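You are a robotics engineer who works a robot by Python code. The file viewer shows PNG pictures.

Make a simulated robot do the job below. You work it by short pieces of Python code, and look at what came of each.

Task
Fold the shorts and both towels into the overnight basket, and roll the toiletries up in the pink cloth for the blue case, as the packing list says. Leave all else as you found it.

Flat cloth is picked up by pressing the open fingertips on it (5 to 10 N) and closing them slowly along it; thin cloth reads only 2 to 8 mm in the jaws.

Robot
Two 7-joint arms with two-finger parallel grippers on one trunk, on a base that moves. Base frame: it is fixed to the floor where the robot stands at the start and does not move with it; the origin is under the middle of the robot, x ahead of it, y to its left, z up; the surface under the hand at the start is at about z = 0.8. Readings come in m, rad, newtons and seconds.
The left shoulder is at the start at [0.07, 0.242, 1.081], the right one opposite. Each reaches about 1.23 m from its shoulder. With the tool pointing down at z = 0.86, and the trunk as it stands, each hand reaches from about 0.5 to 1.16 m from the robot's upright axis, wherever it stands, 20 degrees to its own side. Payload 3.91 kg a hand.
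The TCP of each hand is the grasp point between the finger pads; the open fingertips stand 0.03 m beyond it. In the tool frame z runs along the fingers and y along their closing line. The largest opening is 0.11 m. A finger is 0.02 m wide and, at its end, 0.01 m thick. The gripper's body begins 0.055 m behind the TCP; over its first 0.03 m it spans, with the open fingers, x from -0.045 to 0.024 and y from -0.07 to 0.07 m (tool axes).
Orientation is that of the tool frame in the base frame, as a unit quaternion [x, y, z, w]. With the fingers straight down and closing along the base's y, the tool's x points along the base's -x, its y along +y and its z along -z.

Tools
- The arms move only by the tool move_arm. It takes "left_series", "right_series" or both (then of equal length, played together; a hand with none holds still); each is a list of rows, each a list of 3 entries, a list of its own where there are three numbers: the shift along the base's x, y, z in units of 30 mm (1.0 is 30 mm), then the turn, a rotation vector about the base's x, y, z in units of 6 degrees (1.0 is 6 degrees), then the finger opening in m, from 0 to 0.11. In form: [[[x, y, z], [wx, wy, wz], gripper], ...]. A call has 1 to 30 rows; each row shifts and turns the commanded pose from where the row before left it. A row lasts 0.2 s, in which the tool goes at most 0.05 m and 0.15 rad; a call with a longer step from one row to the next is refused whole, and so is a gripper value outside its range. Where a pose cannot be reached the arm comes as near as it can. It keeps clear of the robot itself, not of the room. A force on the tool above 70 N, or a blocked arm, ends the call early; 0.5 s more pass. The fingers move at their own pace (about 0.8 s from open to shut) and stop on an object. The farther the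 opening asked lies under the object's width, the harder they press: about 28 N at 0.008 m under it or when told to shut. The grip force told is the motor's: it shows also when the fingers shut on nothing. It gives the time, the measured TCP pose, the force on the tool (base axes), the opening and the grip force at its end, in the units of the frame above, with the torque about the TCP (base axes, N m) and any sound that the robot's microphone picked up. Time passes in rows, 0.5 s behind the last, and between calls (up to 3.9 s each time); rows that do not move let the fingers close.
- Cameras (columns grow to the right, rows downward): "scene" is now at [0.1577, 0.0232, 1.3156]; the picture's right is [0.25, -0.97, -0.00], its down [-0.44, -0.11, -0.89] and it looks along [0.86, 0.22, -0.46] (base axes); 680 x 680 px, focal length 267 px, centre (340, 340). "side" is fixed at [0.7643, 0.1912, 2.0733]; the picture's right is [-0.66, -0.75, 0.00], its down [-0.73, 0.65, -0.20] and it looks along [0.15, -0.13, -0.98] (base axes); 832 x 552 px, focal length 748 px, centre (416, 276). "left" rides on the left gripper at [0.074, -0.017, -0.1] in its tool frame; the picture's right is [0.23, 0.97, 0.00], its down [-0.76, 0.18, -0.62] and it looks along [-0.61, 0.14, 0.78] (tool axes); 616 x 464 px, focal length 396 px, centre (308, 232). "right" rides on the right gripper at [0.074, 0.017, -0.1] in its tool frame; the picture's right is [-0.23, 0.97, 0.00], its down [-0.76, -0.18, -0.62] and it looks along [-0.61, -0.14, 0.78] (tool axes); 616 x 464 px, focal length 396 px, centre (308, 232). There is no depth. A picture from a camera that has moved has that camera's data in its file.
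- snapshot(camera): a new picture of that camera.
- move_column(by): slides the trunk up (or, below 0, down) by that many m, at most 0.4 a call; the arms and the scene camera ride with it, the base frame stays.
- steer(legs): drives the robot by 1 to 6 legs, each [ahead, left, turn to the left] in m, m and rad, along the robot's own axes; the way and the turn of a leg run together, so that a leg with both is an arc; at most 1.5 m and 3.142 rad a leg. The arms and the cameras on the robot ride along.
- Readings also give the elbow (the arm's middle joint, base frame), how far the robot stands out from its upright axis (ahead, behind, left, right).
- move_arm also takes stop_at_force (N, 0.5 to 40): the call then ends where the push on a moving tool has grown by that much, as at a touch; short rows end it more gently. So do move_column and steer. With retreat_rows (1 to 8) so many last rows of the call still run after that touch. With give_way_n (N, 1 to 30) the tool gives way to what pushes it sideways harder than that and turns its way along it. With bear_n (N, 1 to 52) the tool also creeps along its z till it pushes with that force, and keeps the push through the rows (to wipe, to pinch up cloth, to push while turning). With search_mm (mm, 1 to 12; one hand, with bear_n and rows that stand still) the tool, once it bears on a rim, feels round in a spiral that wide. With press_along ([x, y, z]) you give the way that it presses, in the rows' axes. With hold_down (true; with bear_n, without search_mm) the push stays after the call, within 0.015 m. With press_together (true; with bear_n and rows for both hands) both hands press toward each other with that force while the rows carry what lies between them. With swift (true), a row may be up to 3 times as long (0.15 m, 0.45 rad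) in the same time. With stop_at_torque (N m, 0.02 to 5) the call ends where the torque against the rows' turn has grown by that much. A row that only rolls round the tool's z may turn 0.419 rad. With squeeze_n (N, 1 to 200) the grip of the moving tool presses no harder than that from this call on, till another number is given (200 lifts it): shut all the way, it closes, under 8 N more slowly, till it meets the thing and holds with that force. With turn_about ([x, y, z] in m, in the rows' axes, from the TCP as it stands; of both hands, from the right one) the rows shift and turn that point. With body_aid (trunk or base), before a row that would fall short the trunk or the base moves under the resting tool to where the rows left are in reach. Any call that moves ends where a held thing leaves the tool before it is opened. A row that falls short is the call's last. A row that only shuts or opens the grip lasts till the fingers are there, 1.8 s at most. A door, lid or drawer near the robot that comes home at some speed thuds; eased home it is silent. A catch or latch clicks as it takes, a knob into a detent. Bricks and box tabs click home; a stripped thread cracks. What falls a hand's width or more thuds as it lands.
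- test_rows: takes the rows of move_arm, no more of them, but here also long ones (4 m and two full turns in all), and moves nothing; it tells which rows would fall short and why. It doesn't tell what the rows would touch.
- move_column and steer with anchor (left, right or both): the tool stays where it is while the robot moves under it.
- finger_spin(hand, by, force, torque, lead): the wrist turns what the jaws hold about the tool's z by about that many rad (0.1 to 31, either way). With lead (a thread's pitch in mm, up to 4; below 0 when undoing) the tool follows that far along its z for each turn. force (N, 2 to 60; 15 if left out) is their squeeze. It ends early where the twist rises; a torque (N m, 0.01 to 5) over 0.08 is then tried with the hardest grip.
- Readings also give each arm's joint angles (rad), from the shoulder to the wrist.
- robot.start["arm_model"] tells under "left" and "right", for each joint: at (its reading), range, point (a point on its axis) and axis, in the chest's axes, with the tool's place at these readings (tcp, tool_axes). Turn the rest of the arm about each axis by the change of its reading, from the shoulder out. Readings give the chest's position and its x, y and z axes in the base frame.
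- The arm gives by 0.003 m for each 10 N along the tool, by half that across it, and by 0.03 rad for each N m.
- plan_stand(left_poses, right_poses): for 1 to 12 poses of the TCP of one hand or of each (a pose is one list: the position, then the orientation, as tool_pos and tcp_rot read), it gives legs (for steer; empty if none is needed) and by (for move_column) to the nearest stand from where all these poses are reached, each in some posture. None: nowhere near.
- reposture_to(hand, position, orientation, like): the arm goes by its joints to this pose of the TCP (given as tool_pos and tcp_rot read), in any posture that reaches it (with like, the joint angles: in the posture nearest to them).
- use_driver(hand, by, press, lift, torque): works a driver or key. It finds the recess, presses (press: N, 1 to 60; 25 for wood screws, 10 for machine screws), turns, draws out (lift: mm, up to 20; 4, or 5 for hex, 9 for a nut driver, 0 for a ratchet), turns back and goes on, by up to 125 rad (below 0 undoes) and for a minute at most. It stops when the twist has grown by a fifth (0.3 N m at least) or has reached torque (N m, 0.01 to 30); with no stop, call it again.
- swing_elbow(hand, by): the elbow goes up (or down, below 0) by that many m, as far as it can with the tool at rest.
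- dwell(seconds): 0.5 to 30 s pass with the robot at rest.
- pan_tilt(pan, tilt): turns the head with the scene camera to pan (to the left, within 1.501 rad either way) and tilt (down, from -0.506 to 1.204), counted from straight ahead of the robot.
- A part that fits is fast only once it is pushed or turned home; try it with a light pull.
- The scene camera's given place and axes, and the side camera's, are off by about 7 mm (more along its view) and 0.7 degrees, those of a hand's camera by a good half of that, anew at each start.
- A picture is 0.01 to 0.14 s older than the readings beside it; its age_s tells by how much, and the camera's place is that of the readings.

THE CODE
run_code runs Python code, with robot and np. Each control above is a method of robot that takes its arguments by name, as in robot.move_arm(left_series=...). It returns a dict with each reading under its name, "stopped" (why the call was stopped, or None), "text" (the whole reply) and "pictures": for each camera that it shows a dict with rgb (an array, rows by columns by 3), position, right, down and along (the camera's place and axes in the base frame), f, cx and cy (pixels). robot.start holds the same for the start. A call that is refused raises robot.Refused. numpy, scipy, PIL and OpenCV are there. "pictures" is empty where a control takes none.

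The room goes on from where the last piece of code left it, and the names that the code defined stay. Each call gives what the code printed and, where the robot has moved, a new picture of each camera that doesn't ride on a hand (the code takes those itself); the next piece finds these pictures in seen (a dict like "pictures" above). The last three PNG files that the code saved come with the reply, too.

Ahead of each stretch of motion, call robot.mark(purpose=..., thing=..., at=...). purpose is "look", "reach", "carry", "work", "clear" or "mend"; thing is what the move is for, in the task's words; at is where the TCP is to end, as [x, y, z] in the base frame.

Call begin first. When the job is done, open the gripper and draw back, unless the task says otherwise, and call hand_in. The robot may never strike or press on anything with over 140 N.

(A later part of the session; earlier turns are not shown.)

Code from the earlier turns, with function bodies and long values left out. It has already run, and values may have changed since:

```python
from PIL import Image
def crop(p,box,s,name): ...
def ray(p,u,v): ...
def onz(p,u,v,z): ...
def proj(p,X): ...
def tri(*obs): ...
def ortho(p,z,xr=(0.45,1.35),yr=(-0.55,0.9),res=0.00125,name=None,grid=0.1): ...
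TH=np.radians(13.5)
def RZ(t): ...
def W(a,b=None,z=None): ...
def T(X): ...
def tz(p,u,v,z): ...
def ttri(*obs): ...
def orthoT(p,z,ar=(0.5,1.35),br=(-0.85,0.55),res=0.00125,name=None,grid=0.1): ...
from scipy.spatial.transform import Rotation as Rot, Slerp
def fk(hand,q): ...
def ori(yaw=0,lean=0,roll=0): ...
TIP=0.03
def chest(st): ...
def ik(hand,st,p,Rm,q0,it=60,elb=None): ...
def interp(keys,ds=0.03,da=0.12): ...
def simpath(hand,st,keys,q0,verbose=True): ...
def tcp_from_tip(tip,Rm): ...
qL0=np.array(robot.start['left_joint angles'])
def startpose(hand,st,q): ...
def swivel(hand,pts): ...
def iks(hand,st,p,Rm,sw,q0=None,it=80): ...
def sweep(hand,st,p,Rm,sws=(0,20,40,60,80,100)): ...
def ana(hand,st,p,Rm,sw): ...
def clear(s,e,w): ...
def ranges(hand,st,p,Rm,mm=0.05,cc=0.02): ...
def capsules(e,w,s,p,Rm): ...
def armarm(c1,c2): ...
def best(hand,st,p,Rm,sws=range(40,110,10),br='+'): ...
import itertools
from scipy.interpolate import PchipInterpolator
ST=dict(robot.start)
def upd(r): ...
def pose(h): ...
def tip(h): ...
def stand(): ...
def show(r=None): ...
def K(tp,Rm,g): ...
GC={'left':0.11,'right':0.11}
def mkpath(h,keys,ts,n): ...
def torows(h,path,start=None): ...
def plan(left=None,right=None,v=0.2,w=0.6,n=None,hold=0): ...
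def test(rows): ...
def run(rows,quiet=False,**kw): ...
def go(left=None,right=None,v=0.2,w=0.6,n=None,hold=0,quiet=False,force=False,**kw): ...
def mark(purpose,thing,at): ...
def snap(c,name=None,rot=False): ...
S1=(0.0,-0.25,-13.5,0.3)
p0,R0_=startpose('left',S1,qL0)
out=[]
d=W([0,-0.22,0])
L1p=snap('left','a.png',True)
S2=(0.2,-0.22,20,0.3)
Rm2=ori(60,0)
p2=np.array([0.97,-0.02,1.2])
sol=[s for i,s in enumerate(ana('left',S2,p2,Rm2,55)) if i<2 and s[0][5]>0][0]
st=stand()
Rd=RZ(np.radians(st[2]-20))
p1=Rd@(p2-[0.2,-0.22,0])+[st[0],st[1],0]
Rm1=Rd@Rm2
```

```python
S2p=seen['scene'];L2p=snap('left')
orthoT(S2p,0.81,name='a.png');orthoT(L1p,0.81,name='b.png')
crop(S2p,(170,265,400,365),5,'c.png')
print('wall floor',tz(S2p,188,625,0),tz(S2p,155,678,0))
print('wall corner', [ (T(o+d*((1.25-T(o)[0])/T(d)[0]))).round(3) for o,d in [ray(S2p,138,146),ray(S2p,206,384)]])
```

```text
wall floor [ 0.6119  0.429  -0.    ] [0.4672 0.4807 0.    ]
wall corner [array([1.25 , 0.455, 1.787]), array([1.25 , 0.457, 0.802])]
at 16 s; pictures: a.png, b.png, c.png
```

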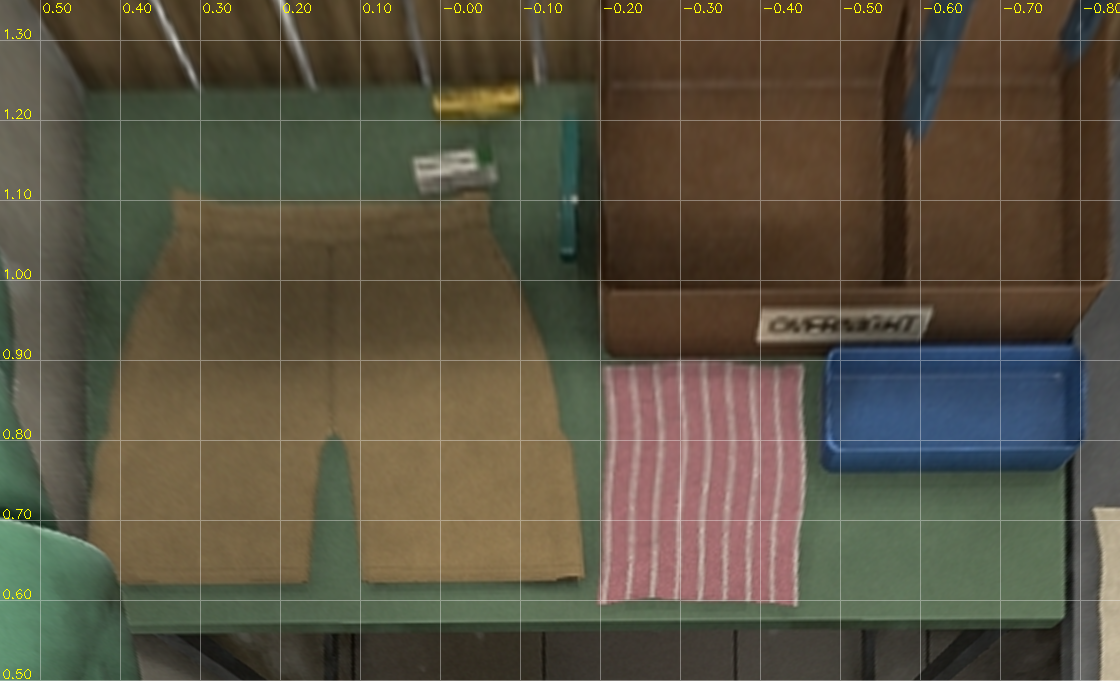

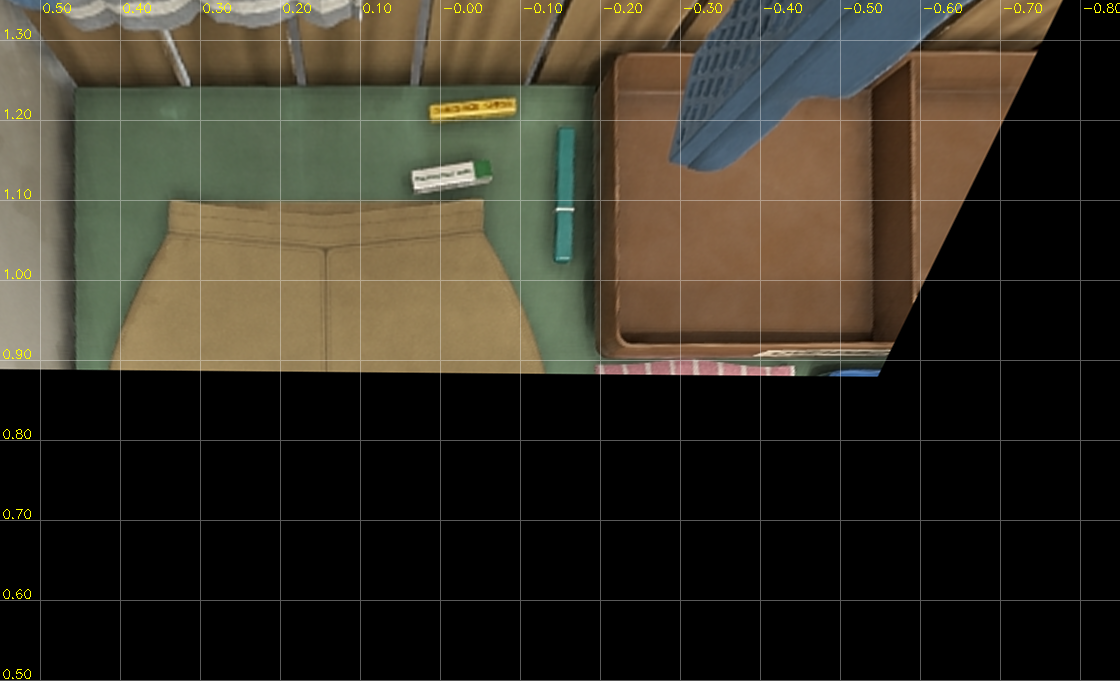

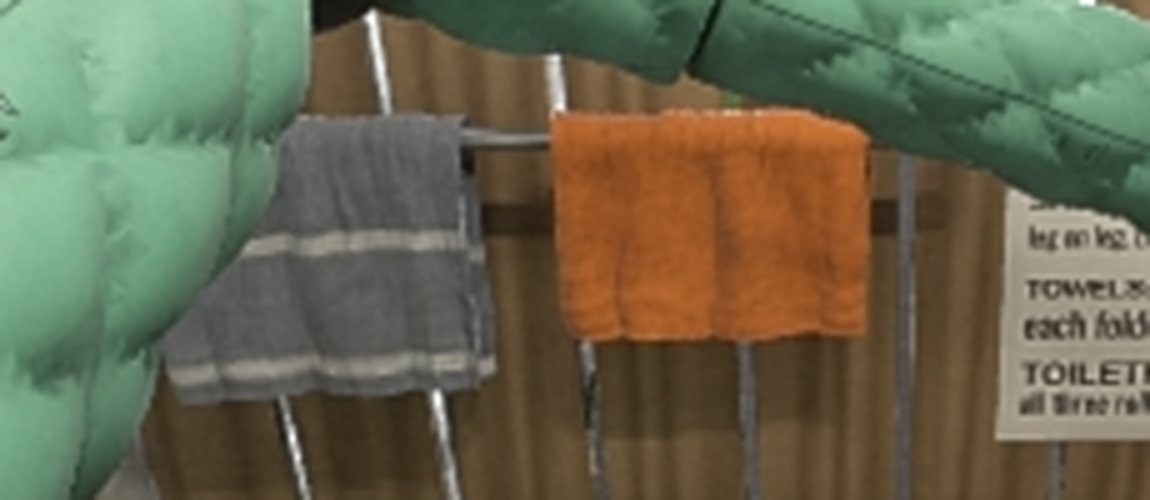

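```python
def legto(a,b,phi):
    st=stand();th=np.radians(phi-st[2]);d=RZ(-np.radians(st[2]))[:2,:2]@np.array([a-st[0],b-st[1]])
    V=np.eye(2) if abs(th)<1e-3 else np.array([[np.sin(th),-(1-np.cos(th))],[1-np.cos(th),np.sin(th)]])/th
    v=np.linalg.solve(V,d);return [float(v[0]),float(v[1]),float(th)]
mark('reach','shorts',[0.97,-0.02,1.2])
show(robot.steer(legs=[legto(0.2,-0.22,20)]))
snap('left','a.png',True);snap('right','b.png',True);
```

```text
stopped: None t 19.9 []
l tip [ 0.972  -0.014   1.1693] z [-0. -0. -1.] x [-0.49 -0.87  0.  ] w 0.1101 gf 0.0 F [ 0.1 -0.1  0.1] 
   elb [0.61 0.3  1.58] sw 57 q [ 1.98  0.24 -2.09  1.59 -1.15  1.17 -1.27]
r tip [ 0.8351 -0.1191  1.7085] z [-0. -0. -1.] x [-0.94 -0.35  0.  ] w 0.1101 gf 0.1 F [ 0.2 -0.  -0.2] 
   elb [ 0.64 -0.57  1.81] sw 56 q [ 2.71  0.53 -2.08  1.58 -0.65  1.76 -2.26]
stand (np.float64(0.197), np.float64(-0.212), np.float64(20.3), 0.3)
at 20 s; pictures: scene, side, a.png, b.png
```

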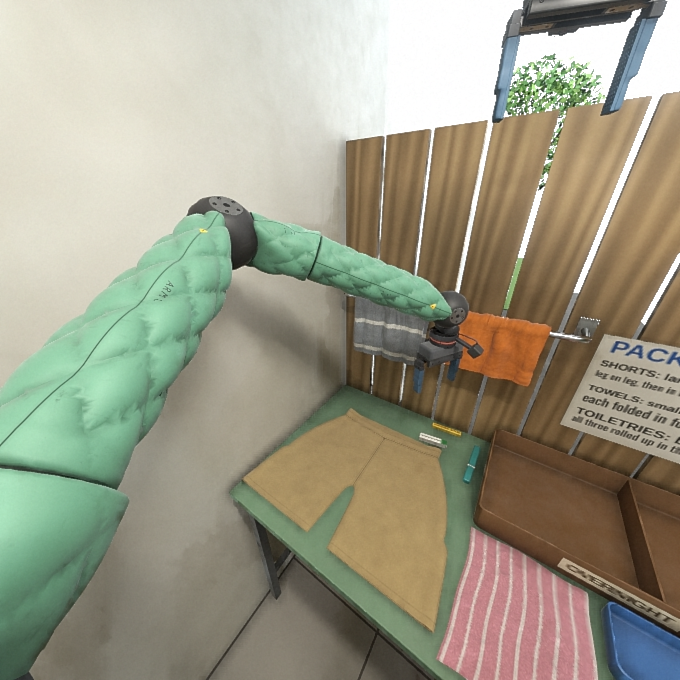

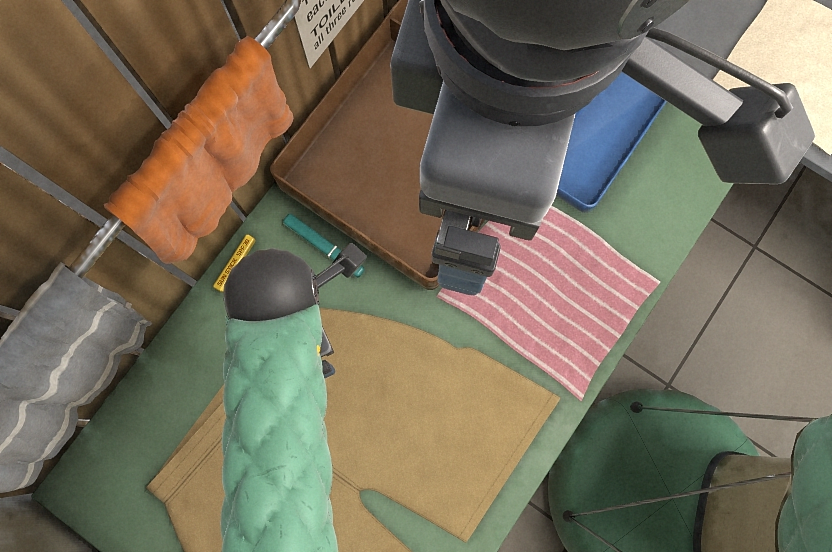

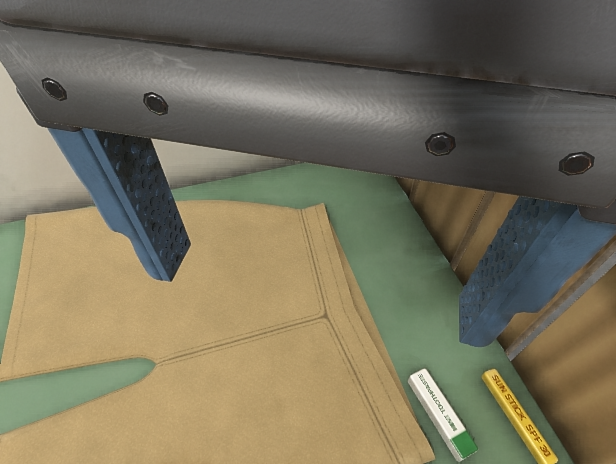

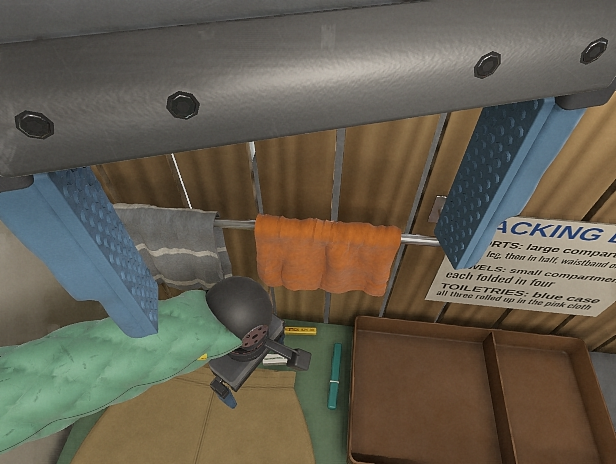

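```python
S3p=seen['scene'];L3p=snap('left');R3p=snap('right')
def predict(paths,sw=None,every=3):
    st=stand();N=len(next(iter(paths.values())))
    for i in list(range(0,N,every))+[N-1]:
        s='%2d'%i;caps=[]
        for h in('left','right'):
            p,Rm=(paths[h][i][:2] if h in paths else pose(h))
            s0=(sw or {}).get(h,swivel(h,fk(h,np.array(ST[h+'_joint angles']))[2]))
            so=[x for j,x in enumerate(ana(h,st,p,Rm,s0)) if j<2 and (x[0][5]>0)]
            if not so: s+=' %s unreach'%h;continue
            q,m,e,w,sh=so[0];caps.append(capsules(e,w,sh,p,Rm));s+=' | %s m%.2f e%s c%.2f'%(h[0],m,e.round(2),clear(sh,e,w))
        if len(caps)==2:s+=' aa %.2f'%armarm(*caps)
        print(s)
kl=[K([1.03,0.05,1.0],ori(80,0),0.07),K([1.06,0.2,0.92],ori(90,0),0.045)]
kr=[K([0.72,-0.2,1.33],ori(-30,-5),0.08),K([0.66,0.12,0.98],ori(-90,-30),0.045)]
rows,paths=plan(kl,kr,v=0.2);print(len(rows['left']),test(rows));predict(paths)
```

```text
22 every row is in reach
 0 | l m0.46 e[0.63 0.29 1.56] c0.09 | r m0.24 e[ 0.64 -0.59  1.8 ] c0.52 aa 0.29
 3 | l m0.43 e[0.64 0.29 1.53] c0.09 | r m0.19 e[ 0.63 -0.64  1.79] c0.52 aa 0.28
 6 | l m0.41 e[0.65 0.29 1.49] c0.10 | r m0.19 e[ 0.64 -0.68  1.76] c0.52 aa 0.28
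 9 | l m0.38 e[0.66 0.29 1.46] c0.09 | r m0.17 e[ 0.67 -0.68  1.73] c0.52 aa 0.28
12 | l m0.37 e[0.66 0.3  1.43] c0.09 | r m0.07 e[ 0.74 -0.65  1.68] c0.52 aa 0.28
15 | l m0.36 e[0.65 0.31 1.4 ] c0.08 | r m0.10 e[ 0.83 -0.54  1.6 ] c0.45 aa 0.24
18 | l m0.36 e[0.65 0.32 1.39] c0.06 | r m0.22 e[ 0.87 -0.41  1.54] c0.36 aa 0.19
21 | l m0.36 e[0.64 0.33 1.38] c0.05 | r m0.29 e[ 0.87 -0.31  1.49] c0.30 aa 0.17
21 | l m0.36 e[0.64 0.33 1.38] c0.05 | r m0.29 e[ 0.87 -0.31  1.49] c0.30 aa 0.17
at 20 s; pictures: scene, side
```

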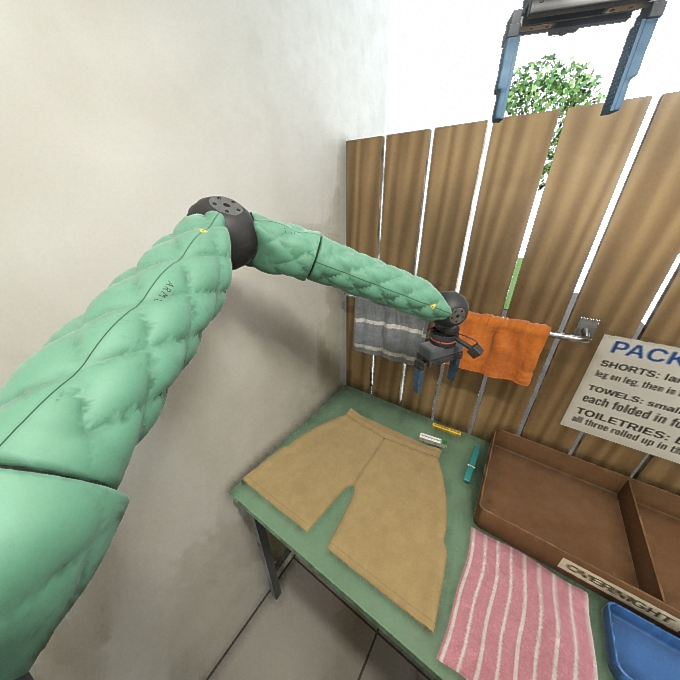

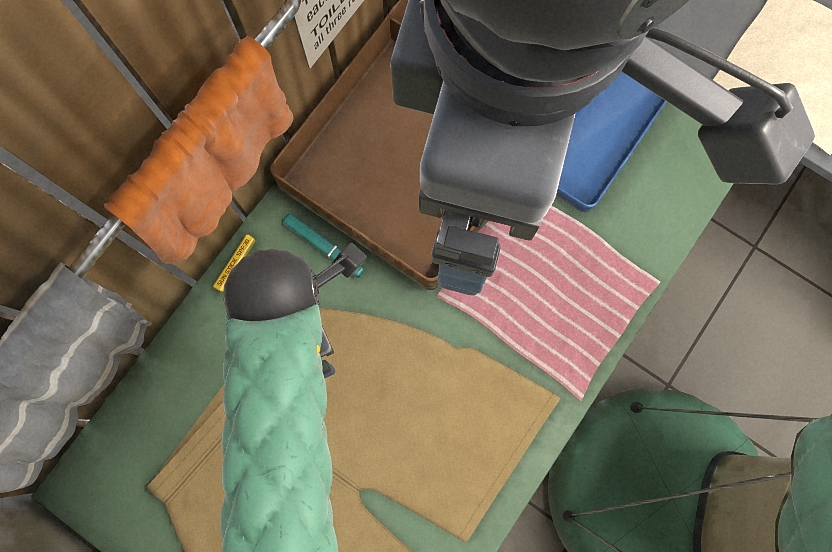

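```python
mark('reach','shorts',[1.06,0.17,0.93])
kl=[K([1.03,0.03,1.0],ori(80,0),0.07),K([1.06,0.17,0.90],ori(90,0),0.045)]
kr=[K([0.72,-0.2,1.33],ori(-30,-5),0.08),K([0.66,0.16,0.96],ori(-90,-30),0.045)]
go(kl,kr,v=0.2)
Lp=snap('left');Rp=snap('right')
Image.fromarray(np.hstack([Lp['rgb'][::-1,::-1],Rp['rgb'][::-1,::-1]])).save('a.png')
a=orthoT(Lp,0.81,(0.9,1.25),(0.1,0.5),0.0007,grid=0.05);b=orthoT(Rp,0.81,(0.53,0.88),(0.1,0.5),0.0007,grid=0.05)
Image.fromarray(np.hstack([a[:499],b[:499]])).save('b.png')
```

```text
stopped: None t 25.7 ["left joints allow a turn about the tool's z of: [1.745, -4.189]", "right joints allow a turn about the tool's z of: [3.316, -4.887]"]
l tip [1.0592 0.1702 0.9001] z [-0.  0. -1.] x [-0. -1. -0.] w 0.0461 gf 0.0 F [ 0.1 -0.   0. ] 
   elb [0.64 0.32 1.38] sw 58 q [ 1.61  0.26 -2.2   1.16 -1.26  1.02 -1.12]
r tip [0.6573 0.1598 0.9614] z [-0.    0.49 -0.87] x [0.   0.87 0.49] w 0.045 gf 0.0 F [0.  0.1 0.4] 
   elb [ 0.88 -0.33  1.38] sw 71 q [ 1.61  0.26 -2.08  2.07 -2.25  0.74  0.92]
stand (np.float64(0.197), np.float64(-0.212), np.float64(20.3), 0.299)
at 26 s; pictures: scene, side, a.png, b.png
```

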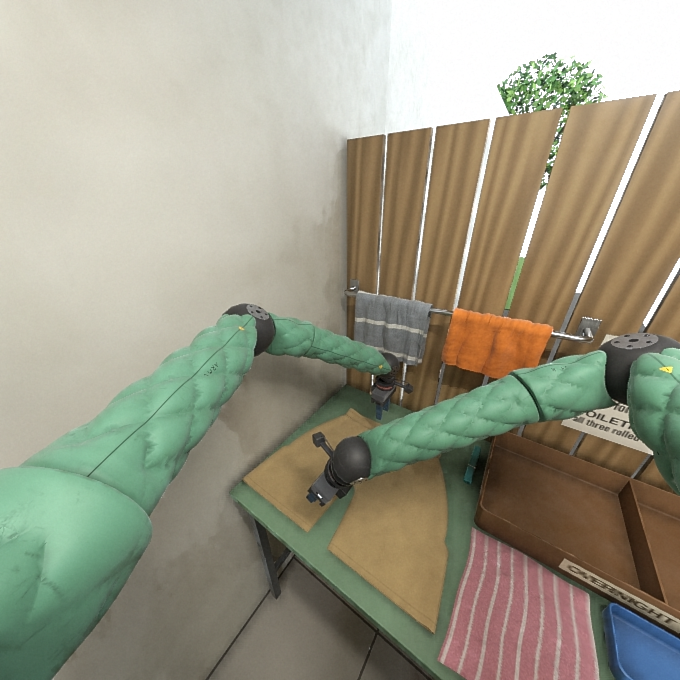

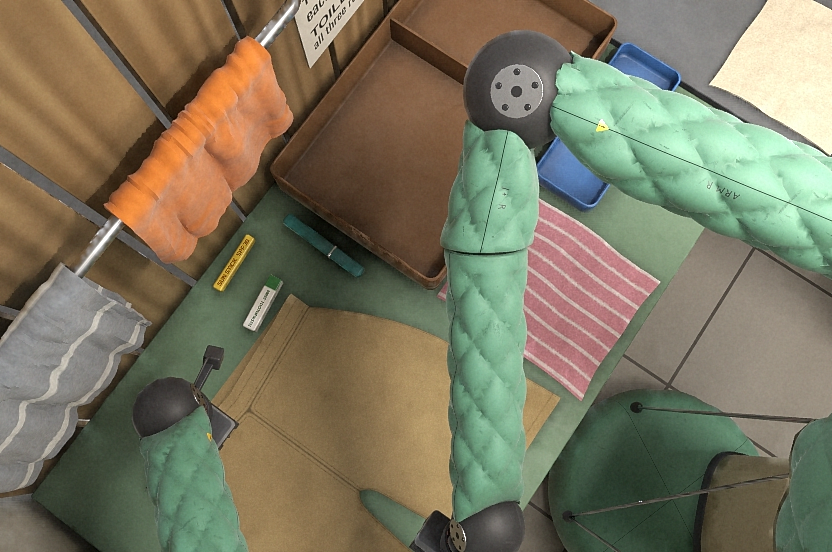

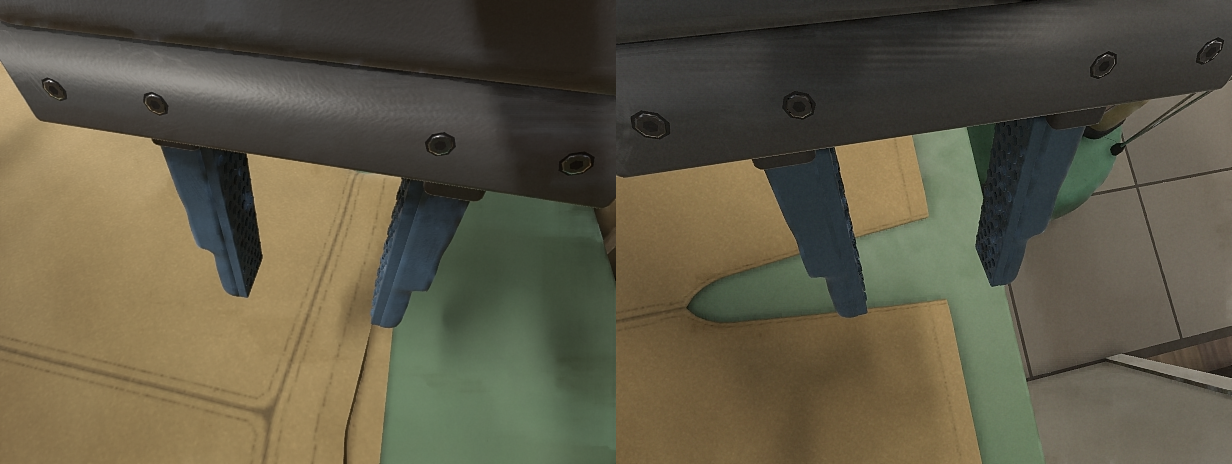

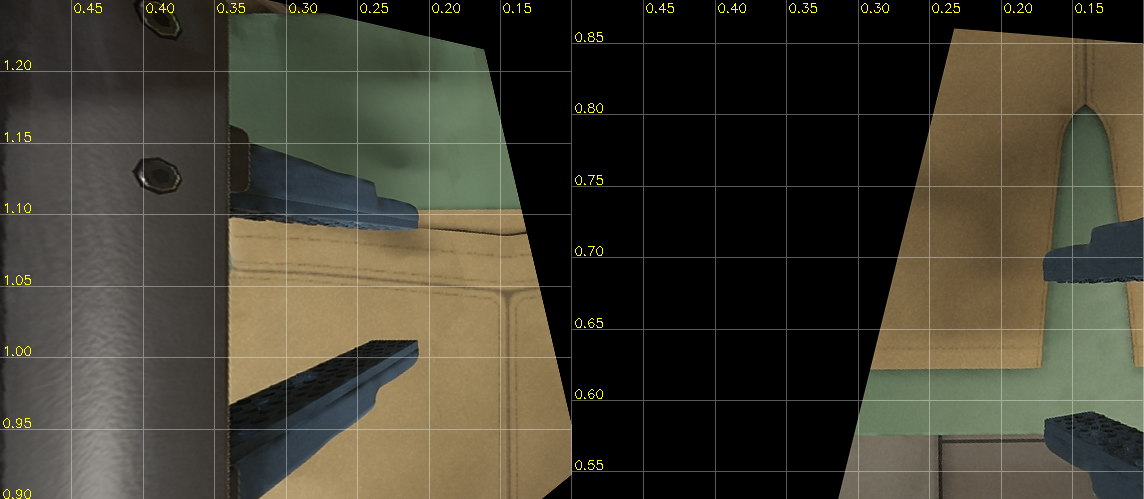

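```python
show()
kl=[K([1.066,0.28,0.875],ori(90,0),0.045),K([1.066,0.322,0.845],ori(90,0),0.045)]
kr=[K([0.657,0.34,0.89],ori(-90,-33),0.045),K([0.656,0.405,0.845],ori(-90,-34),0.045)]
rows,paths=plan(kl,kr,v=0.14);print(len(rows['left']),test(rows));predict(paths)
mark('reach','shorts',[0.656,0.39,0.87])
run(rows)
def both(ar,br,ar2=None,br2=None,z=0.81,res=0.0005):
    global Lp,Rp
    Lp=snap('left');Rp=snap('right')
    Image.fromarray(np.hstack([Lp['rgb'][::-1,::-1],Rp['rgb'][::-1,::-1]])).save('a.png')
    a=orthoT(Lp,z,ar,br,res,grid=0.05);b=orthoT(Rp,z,ar2 or ar,br2 or br,res,grid=0.05);n=min(len(a),len(b))
    Image.fromarray(np.hstack([a[:n],b[:n]])).save('b.png')
both((0.93,1.18),(0.22,0.5),(0.53,0.78),(0.22,0.5))
```

```text
l tip [1.0592 0.1702 0.9001] z [-0.  0. -1.] x [-0. -1. -0.] w 0.0461 gf 0.0 F [ 0.1 -0.   0. ] 
   elb [0.64 0.32 1.38] sw 58 q [ 1.61  0.26 -2.2   1.16 -1.26  1.02 -1.12]
r tip [0.6573 0.1598 0.9614] z [-0.    0.49 -0.87] x [0.   0.87 0.49] w 0.045 gf 0.0 F [0.  0.1 0.4] 
   elb [ 0.88 -0.33  1.38] sw 71 q [ 1.61  0.26 -2.08  2.07 -2.25  0.74  0.92]
stand (np.float64(0.197), np.float64(-0.212), np.float64(20.3), 0.299)
10 every row is in reach
 0 | l m0.37 e[0.65 0.32 1.37] c0.06 | r m0.48 e[ 0.88 -0.31  1.38] c0.27 aa 0.14
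 3 | l m0.37 e[0.64 0.33 1.35] c0.05 | r m0.48 e[ 0.87 -0.24  1.36] c0.24 aa 0.12
 6 | l m0.38 e[0.63 0.34 1.33] c0.04 | r m0.35 e[ 0.83 -0.17  1.32] c0.18 aa 0.11
 9 | l m0.39 e[0.63 0.34 1.31] c0.04 | r m0.25 e[ 0.8  -0.12  1.29] c0.13 aa 0.09
 9 | l m0.39 e[0.63 0.34 1.31] c0.04 | r m0.25 e[ 0.8  -0.12  1.29] c0.13 aa 0.09
stopped: None t 28.6 ["left joints allow a turn about the tool's z of: [1.571, -4.538]", "right joints allow a turn about the tool's z of: [3.142, -4.363]"]
l tip [1.0659 0.3223 0.8442] z [ 0. -0. -1.] x [-0. -1.  0.] w 0.0461 gf 0.1 F [-0.1  0.2  0.1] 
   elb [0.62 0.35 1.32] sw 59 q [ 1.49  0.32 -2.17  0.91 -1.23  1.03 -1.41]
r tip [0.6556 0.4054 0.845 ] z [ 0.    0.56 -0.83] x [0.   0.83 0.56] w 0.045 gf 0.0 F [0.2 0.4 0.4] 
   elb [ 0.8  -0.14  1.28] sw 73 q [ 1.41 -0.14 -2.08  1.44 -2.16  0.58  0.77]
stand (np.float64(0.197), np.float64(-0.213), np.float64(20.3), 0.3)
at 29 s; pictures: scene, side, a.png, b.png
```

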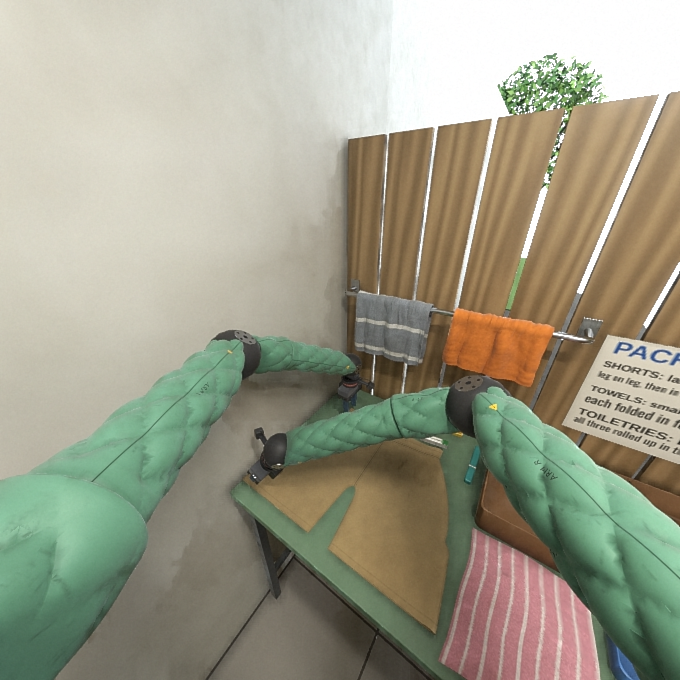

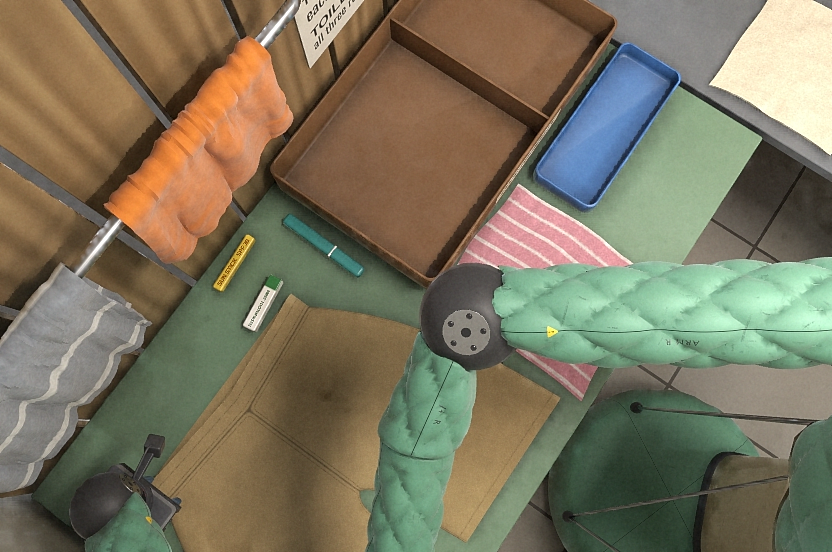

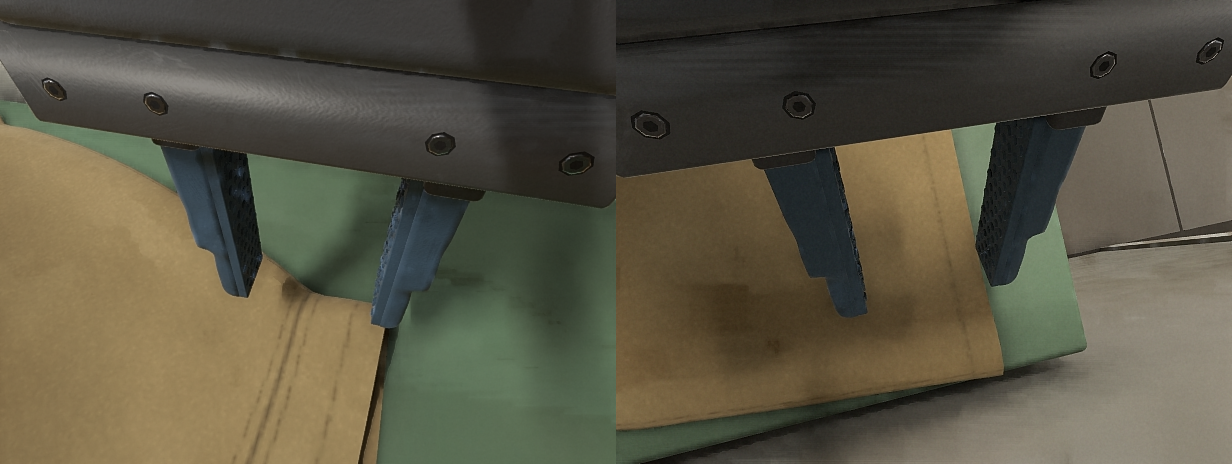

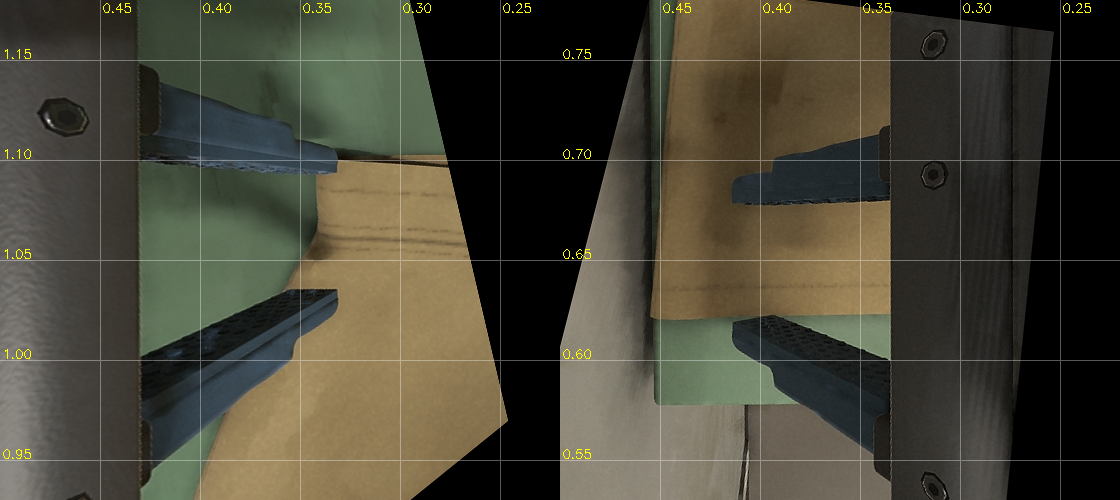

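```python
mark('reach','shorts',[0.655,0.415,0.835])
go([K([1.066,0.323,0.822],ori(90,0),0.045)],[K([0.654,0.432,0.826],ori(-90,-34),0.045)],v=0.06,stop_at_force=6,quiet=True)
def pinch(sh,f=7,pre=3,n=6,along=(0,0,-1),gend=0.0):
    """sh: hand -> shift (table frame) of the hand while closing"""
    rows={}
    for h,d in sh.items():
        g0=GC[h];gs=list(np.linspace(g0,0.013,n+1)[1:])+[gend];d=np.array(d,float);rr=[[[0,0,0],[0,0,0],g0]]*pre;gp=g0
        for g in gs:
            rr=rr+[[(W(d*(gp-g)/g0)/0.03).round(4).tolist(),[0,0,0],round(float(g),4)]];gp=g
        rows[h]=rr+[[[0,0,0],[0,0,0],gend]]*2
    return run(rows,bear_n=f,press_along=W(np.array(along,float)).tolist())
mark('work','shorts',[0.675,0.415,0.835])
pinch({'left':[-0.019,0,0],'right':[0.019,0,0]})
both((0.93,1.18),(0.22,0.5),(0.53,0.78),(0.22,0.5))
```

```text
stopped: None t 33.1 ["left joints allow a turn about the tool's z of: [1.571, -4.538]", "right joints allow a turn about the tool's z of: [3.142, -4.014]"]
l tip [1.0472 0.3226 0.8025] z [ 0.01 -0.   -1.  ] x [-0. -1.  0.] w 0.0 gf 21.5 F [-0.7 -0.4  4.5] 
   elb [0.61 0.35 1.3 ] sw 59 q [ 1.45  0.34 -2.17  0.92 -1.25  0.98 -1.4 ]
r tip [0.6731 0.431  0.8075] z [-0.    0.56 -0.83] x [0.   0.83 0.56] w 0.0 gf 21.3 F [-1.   1.   4.7] 
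   elb [ 0.78 -0.12  1.25] sw 74 q [ 1.35 -0.19 -2.1   1.3  -2.08  0.52  0.65]
stand (np.float64(0.197), np.float64(-0.213), np.float64(20.3), 0.3)
at 33 s; pictures: scene, side, a.png, b.png
```

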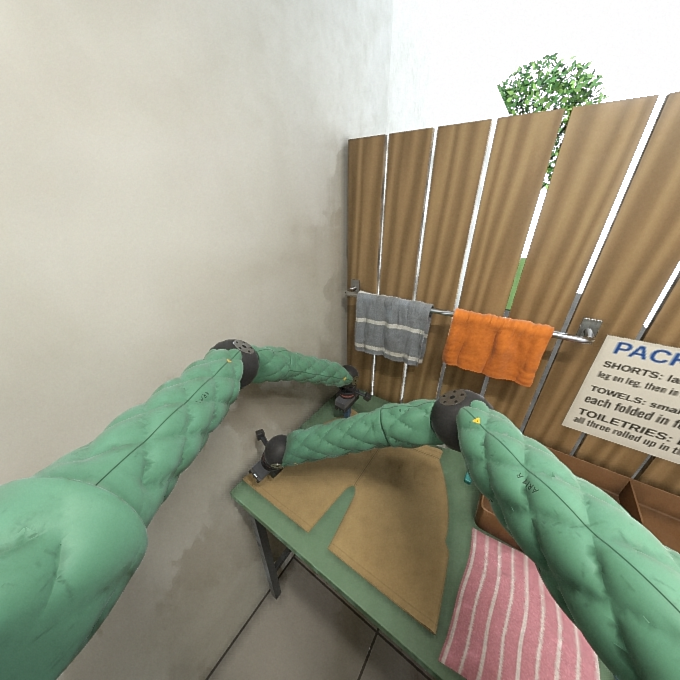

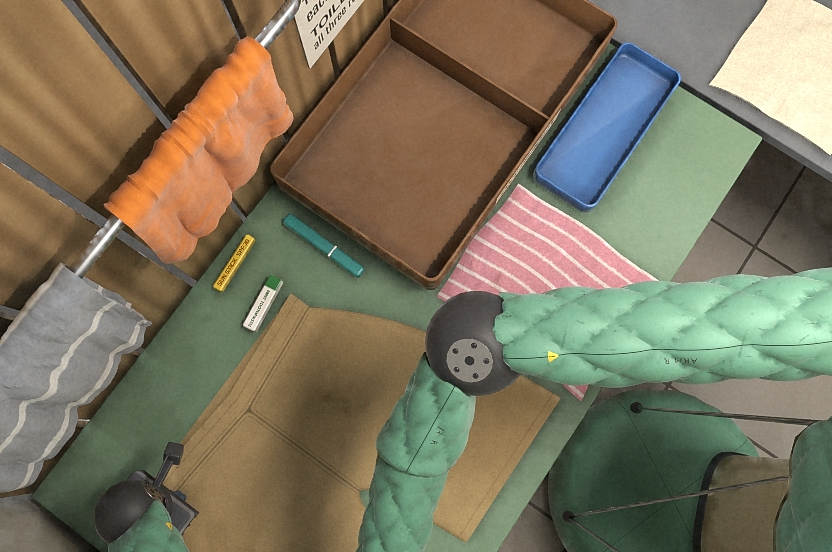

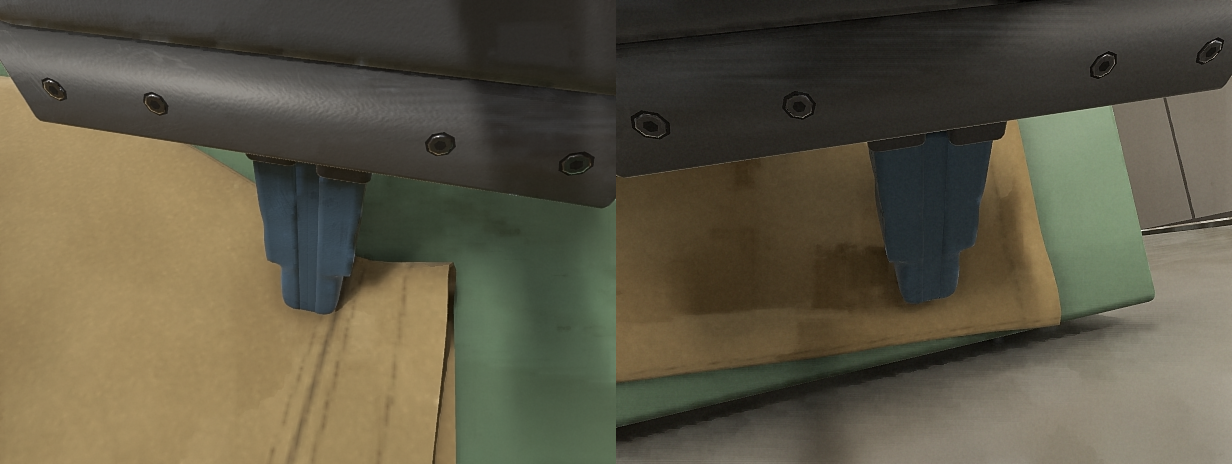

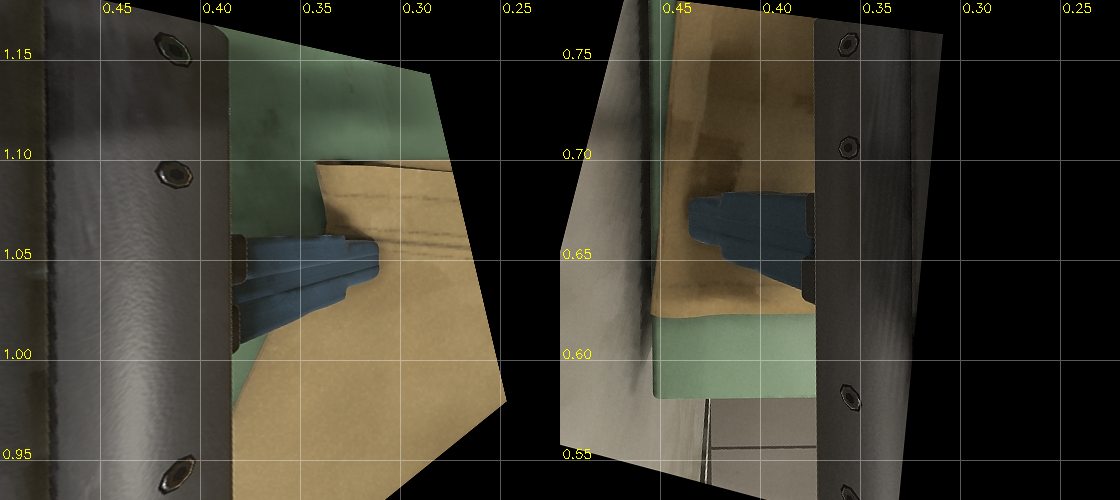

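```python
ZT=0.801
mark('mend','shorts',[0.655,0.415,0.83])
go([K([1.05,0.323,0.818],ori(90,0),0.01),K([1.063,0.323,0.818],ori(90,0),0.05),K([1.063,0.323,0.805],ori(90,0),0.05)],
   [K([0.67,0.431,0.823],ori(-90,-34),0.01),K([0.657,0.432,0.823],ori(-90,-34),0.05),K([0.657,0.432,0.81],ori(-90,-34),0.05)],n=8,hold=1,quiet=True)
def bear(hs,f=8,n=4,along=(0,0,-1),quiet=False):
    return run({h:[[[0,0,0],[0,0,0],GC[h]]]*n for h in hs},quiet=quiet,bear_n=f,press_along=W(np.array(along,float)).tolist())
bear(['left','right'])
both((0.93,1.18),(0.22,0.5),(0.53,0.78),(0.22,0.5),z=0.805)
```

```text
stopped: None t 36.1 ["left joints allow a turn about the tool's z of: [1.396, -4.538]", "right joints allow a turn about the tool's z of: [3.142, -4.014]"]
l tip [1.063  0.3234 0.8027] z [-0. -0. -1.] x [-0. -1.  0.] w 0.0499 gf 0.1 F [-0.8 -0.5  6.8] 
   elb [0.62 0.34 1.28] sw 59 q [ 1.42  0.3  -2.15  0.83 -1.24  1.02 -1.44]
r tip [0.6562 0.4324 0.8077] z [ 0.    0.57 -0.82] x [-0.    0.82  0.57] w 0.0504 gf 0.1 F [1.3 1.1 7.4] 
   elb [ 0.77 -0.11  1.24] sw 75 q [ 1.34 -0.2  -2.09  1.31 -2.13  0.54  0.7 ]
stand (np.float64(0.197), np.float64(-0.213), np.float64(20.3), 0.3)
at 36 s; pictures: scene, side, a.png, b.png
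```

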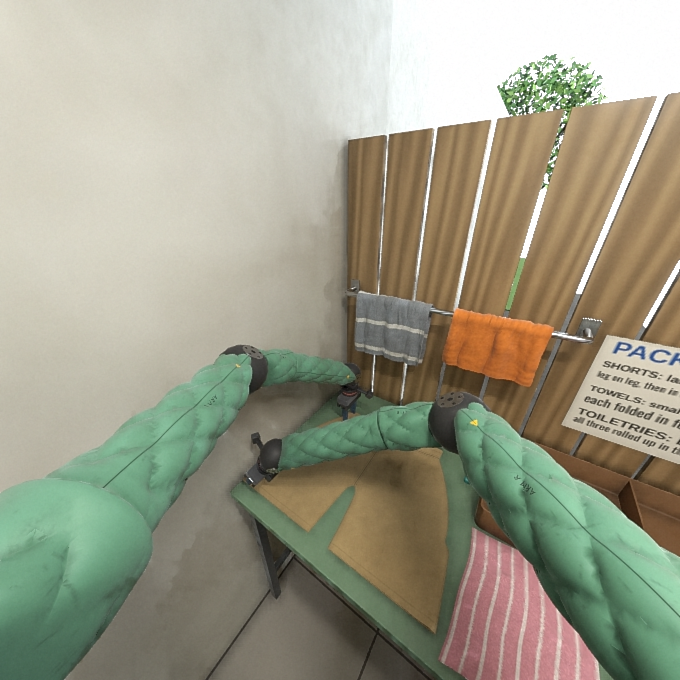

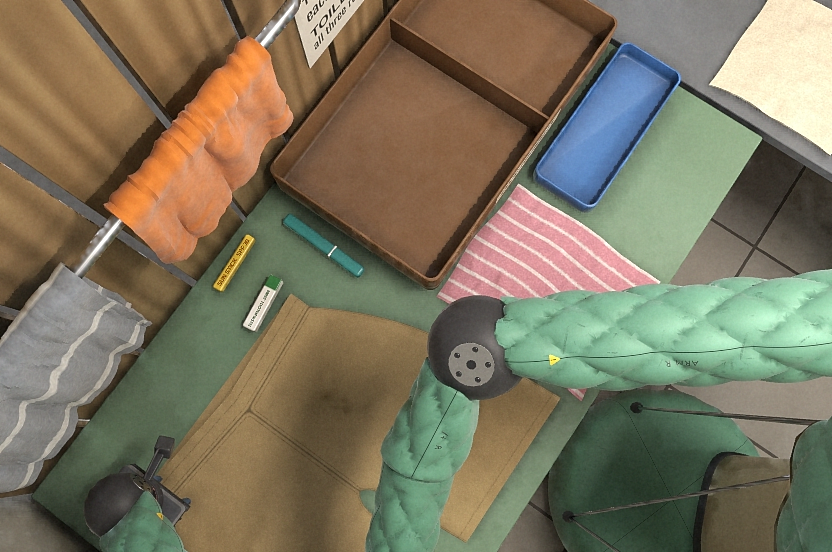

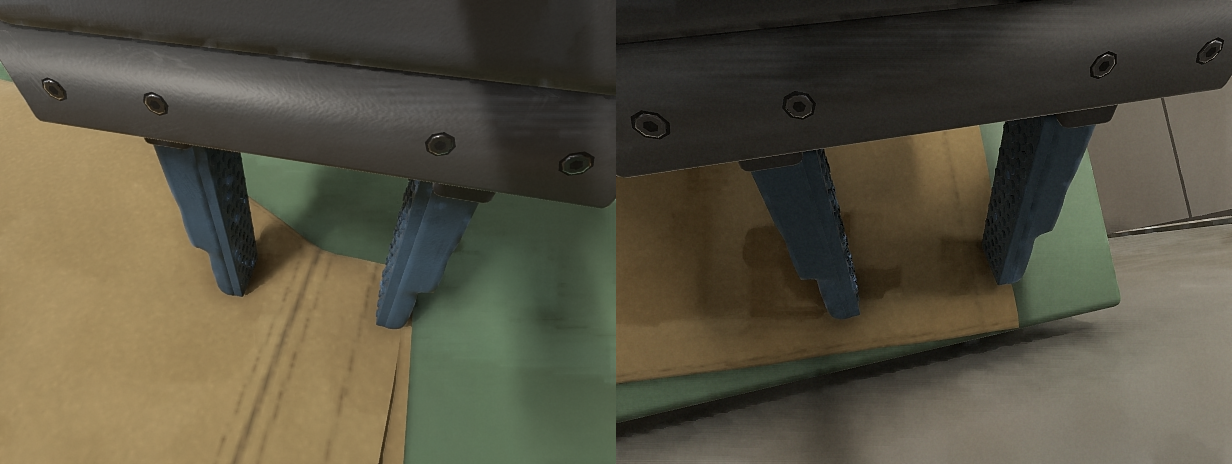

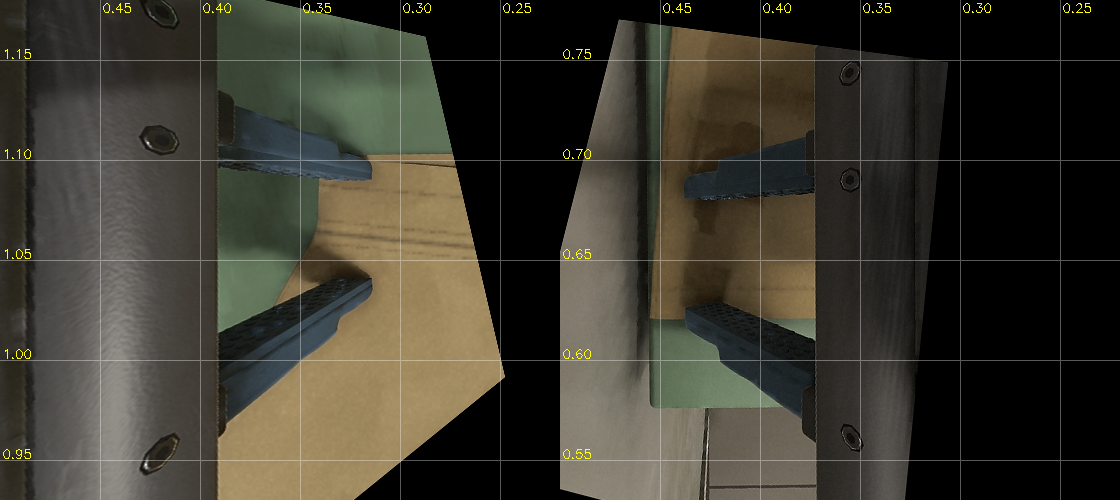

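```python
mark('work','shorts',[0.675,0.415,0.83])
pinch({'left':[-0.02,0,0],'right':[0.02,0,0]},f=8,pre=1,n=7)
both((0.93,1.18),(0.22,0.5),(0.53,0.78),(0.22,0.5),z=0.805)
```

```text
stopped: None t 38.6 ["left joints allow a turn about the tool's z of: [1.571, -4.538]", "right joints allow a turn about the tool's z of: [3.142, -4.014]"]
l tip [1.0434 0.3238 0.8027] z [-0.  0. -1.] x [-0. -1. -0.] w 0.0104 gf 26.0 F [ 2.  -1.   6.9] 
   elb [0.61 0.36 1.29] sw 59 q [ 1.44  0.34 -2.16  0.92 -1.27  0.99 -1.39]
r tip [0.6765 0.432  0.8075] z [-0.    0.56 -0.83] x [0.   0.83 0.56] w 0.0098 gf 27.8 F [-2.2 -0.2  8.1] 
   elb [ 0.78 -0.12  1.25] sw 74 q [ 1.35 -0.19 -2.09  1.29 -2.07  0.52  0.64]
stand (np.float64(0.197), np.float64(-0.212), np.float64(20.3), 0.299)
at 39 s; pictures: scene, side, a.png, b.png
```

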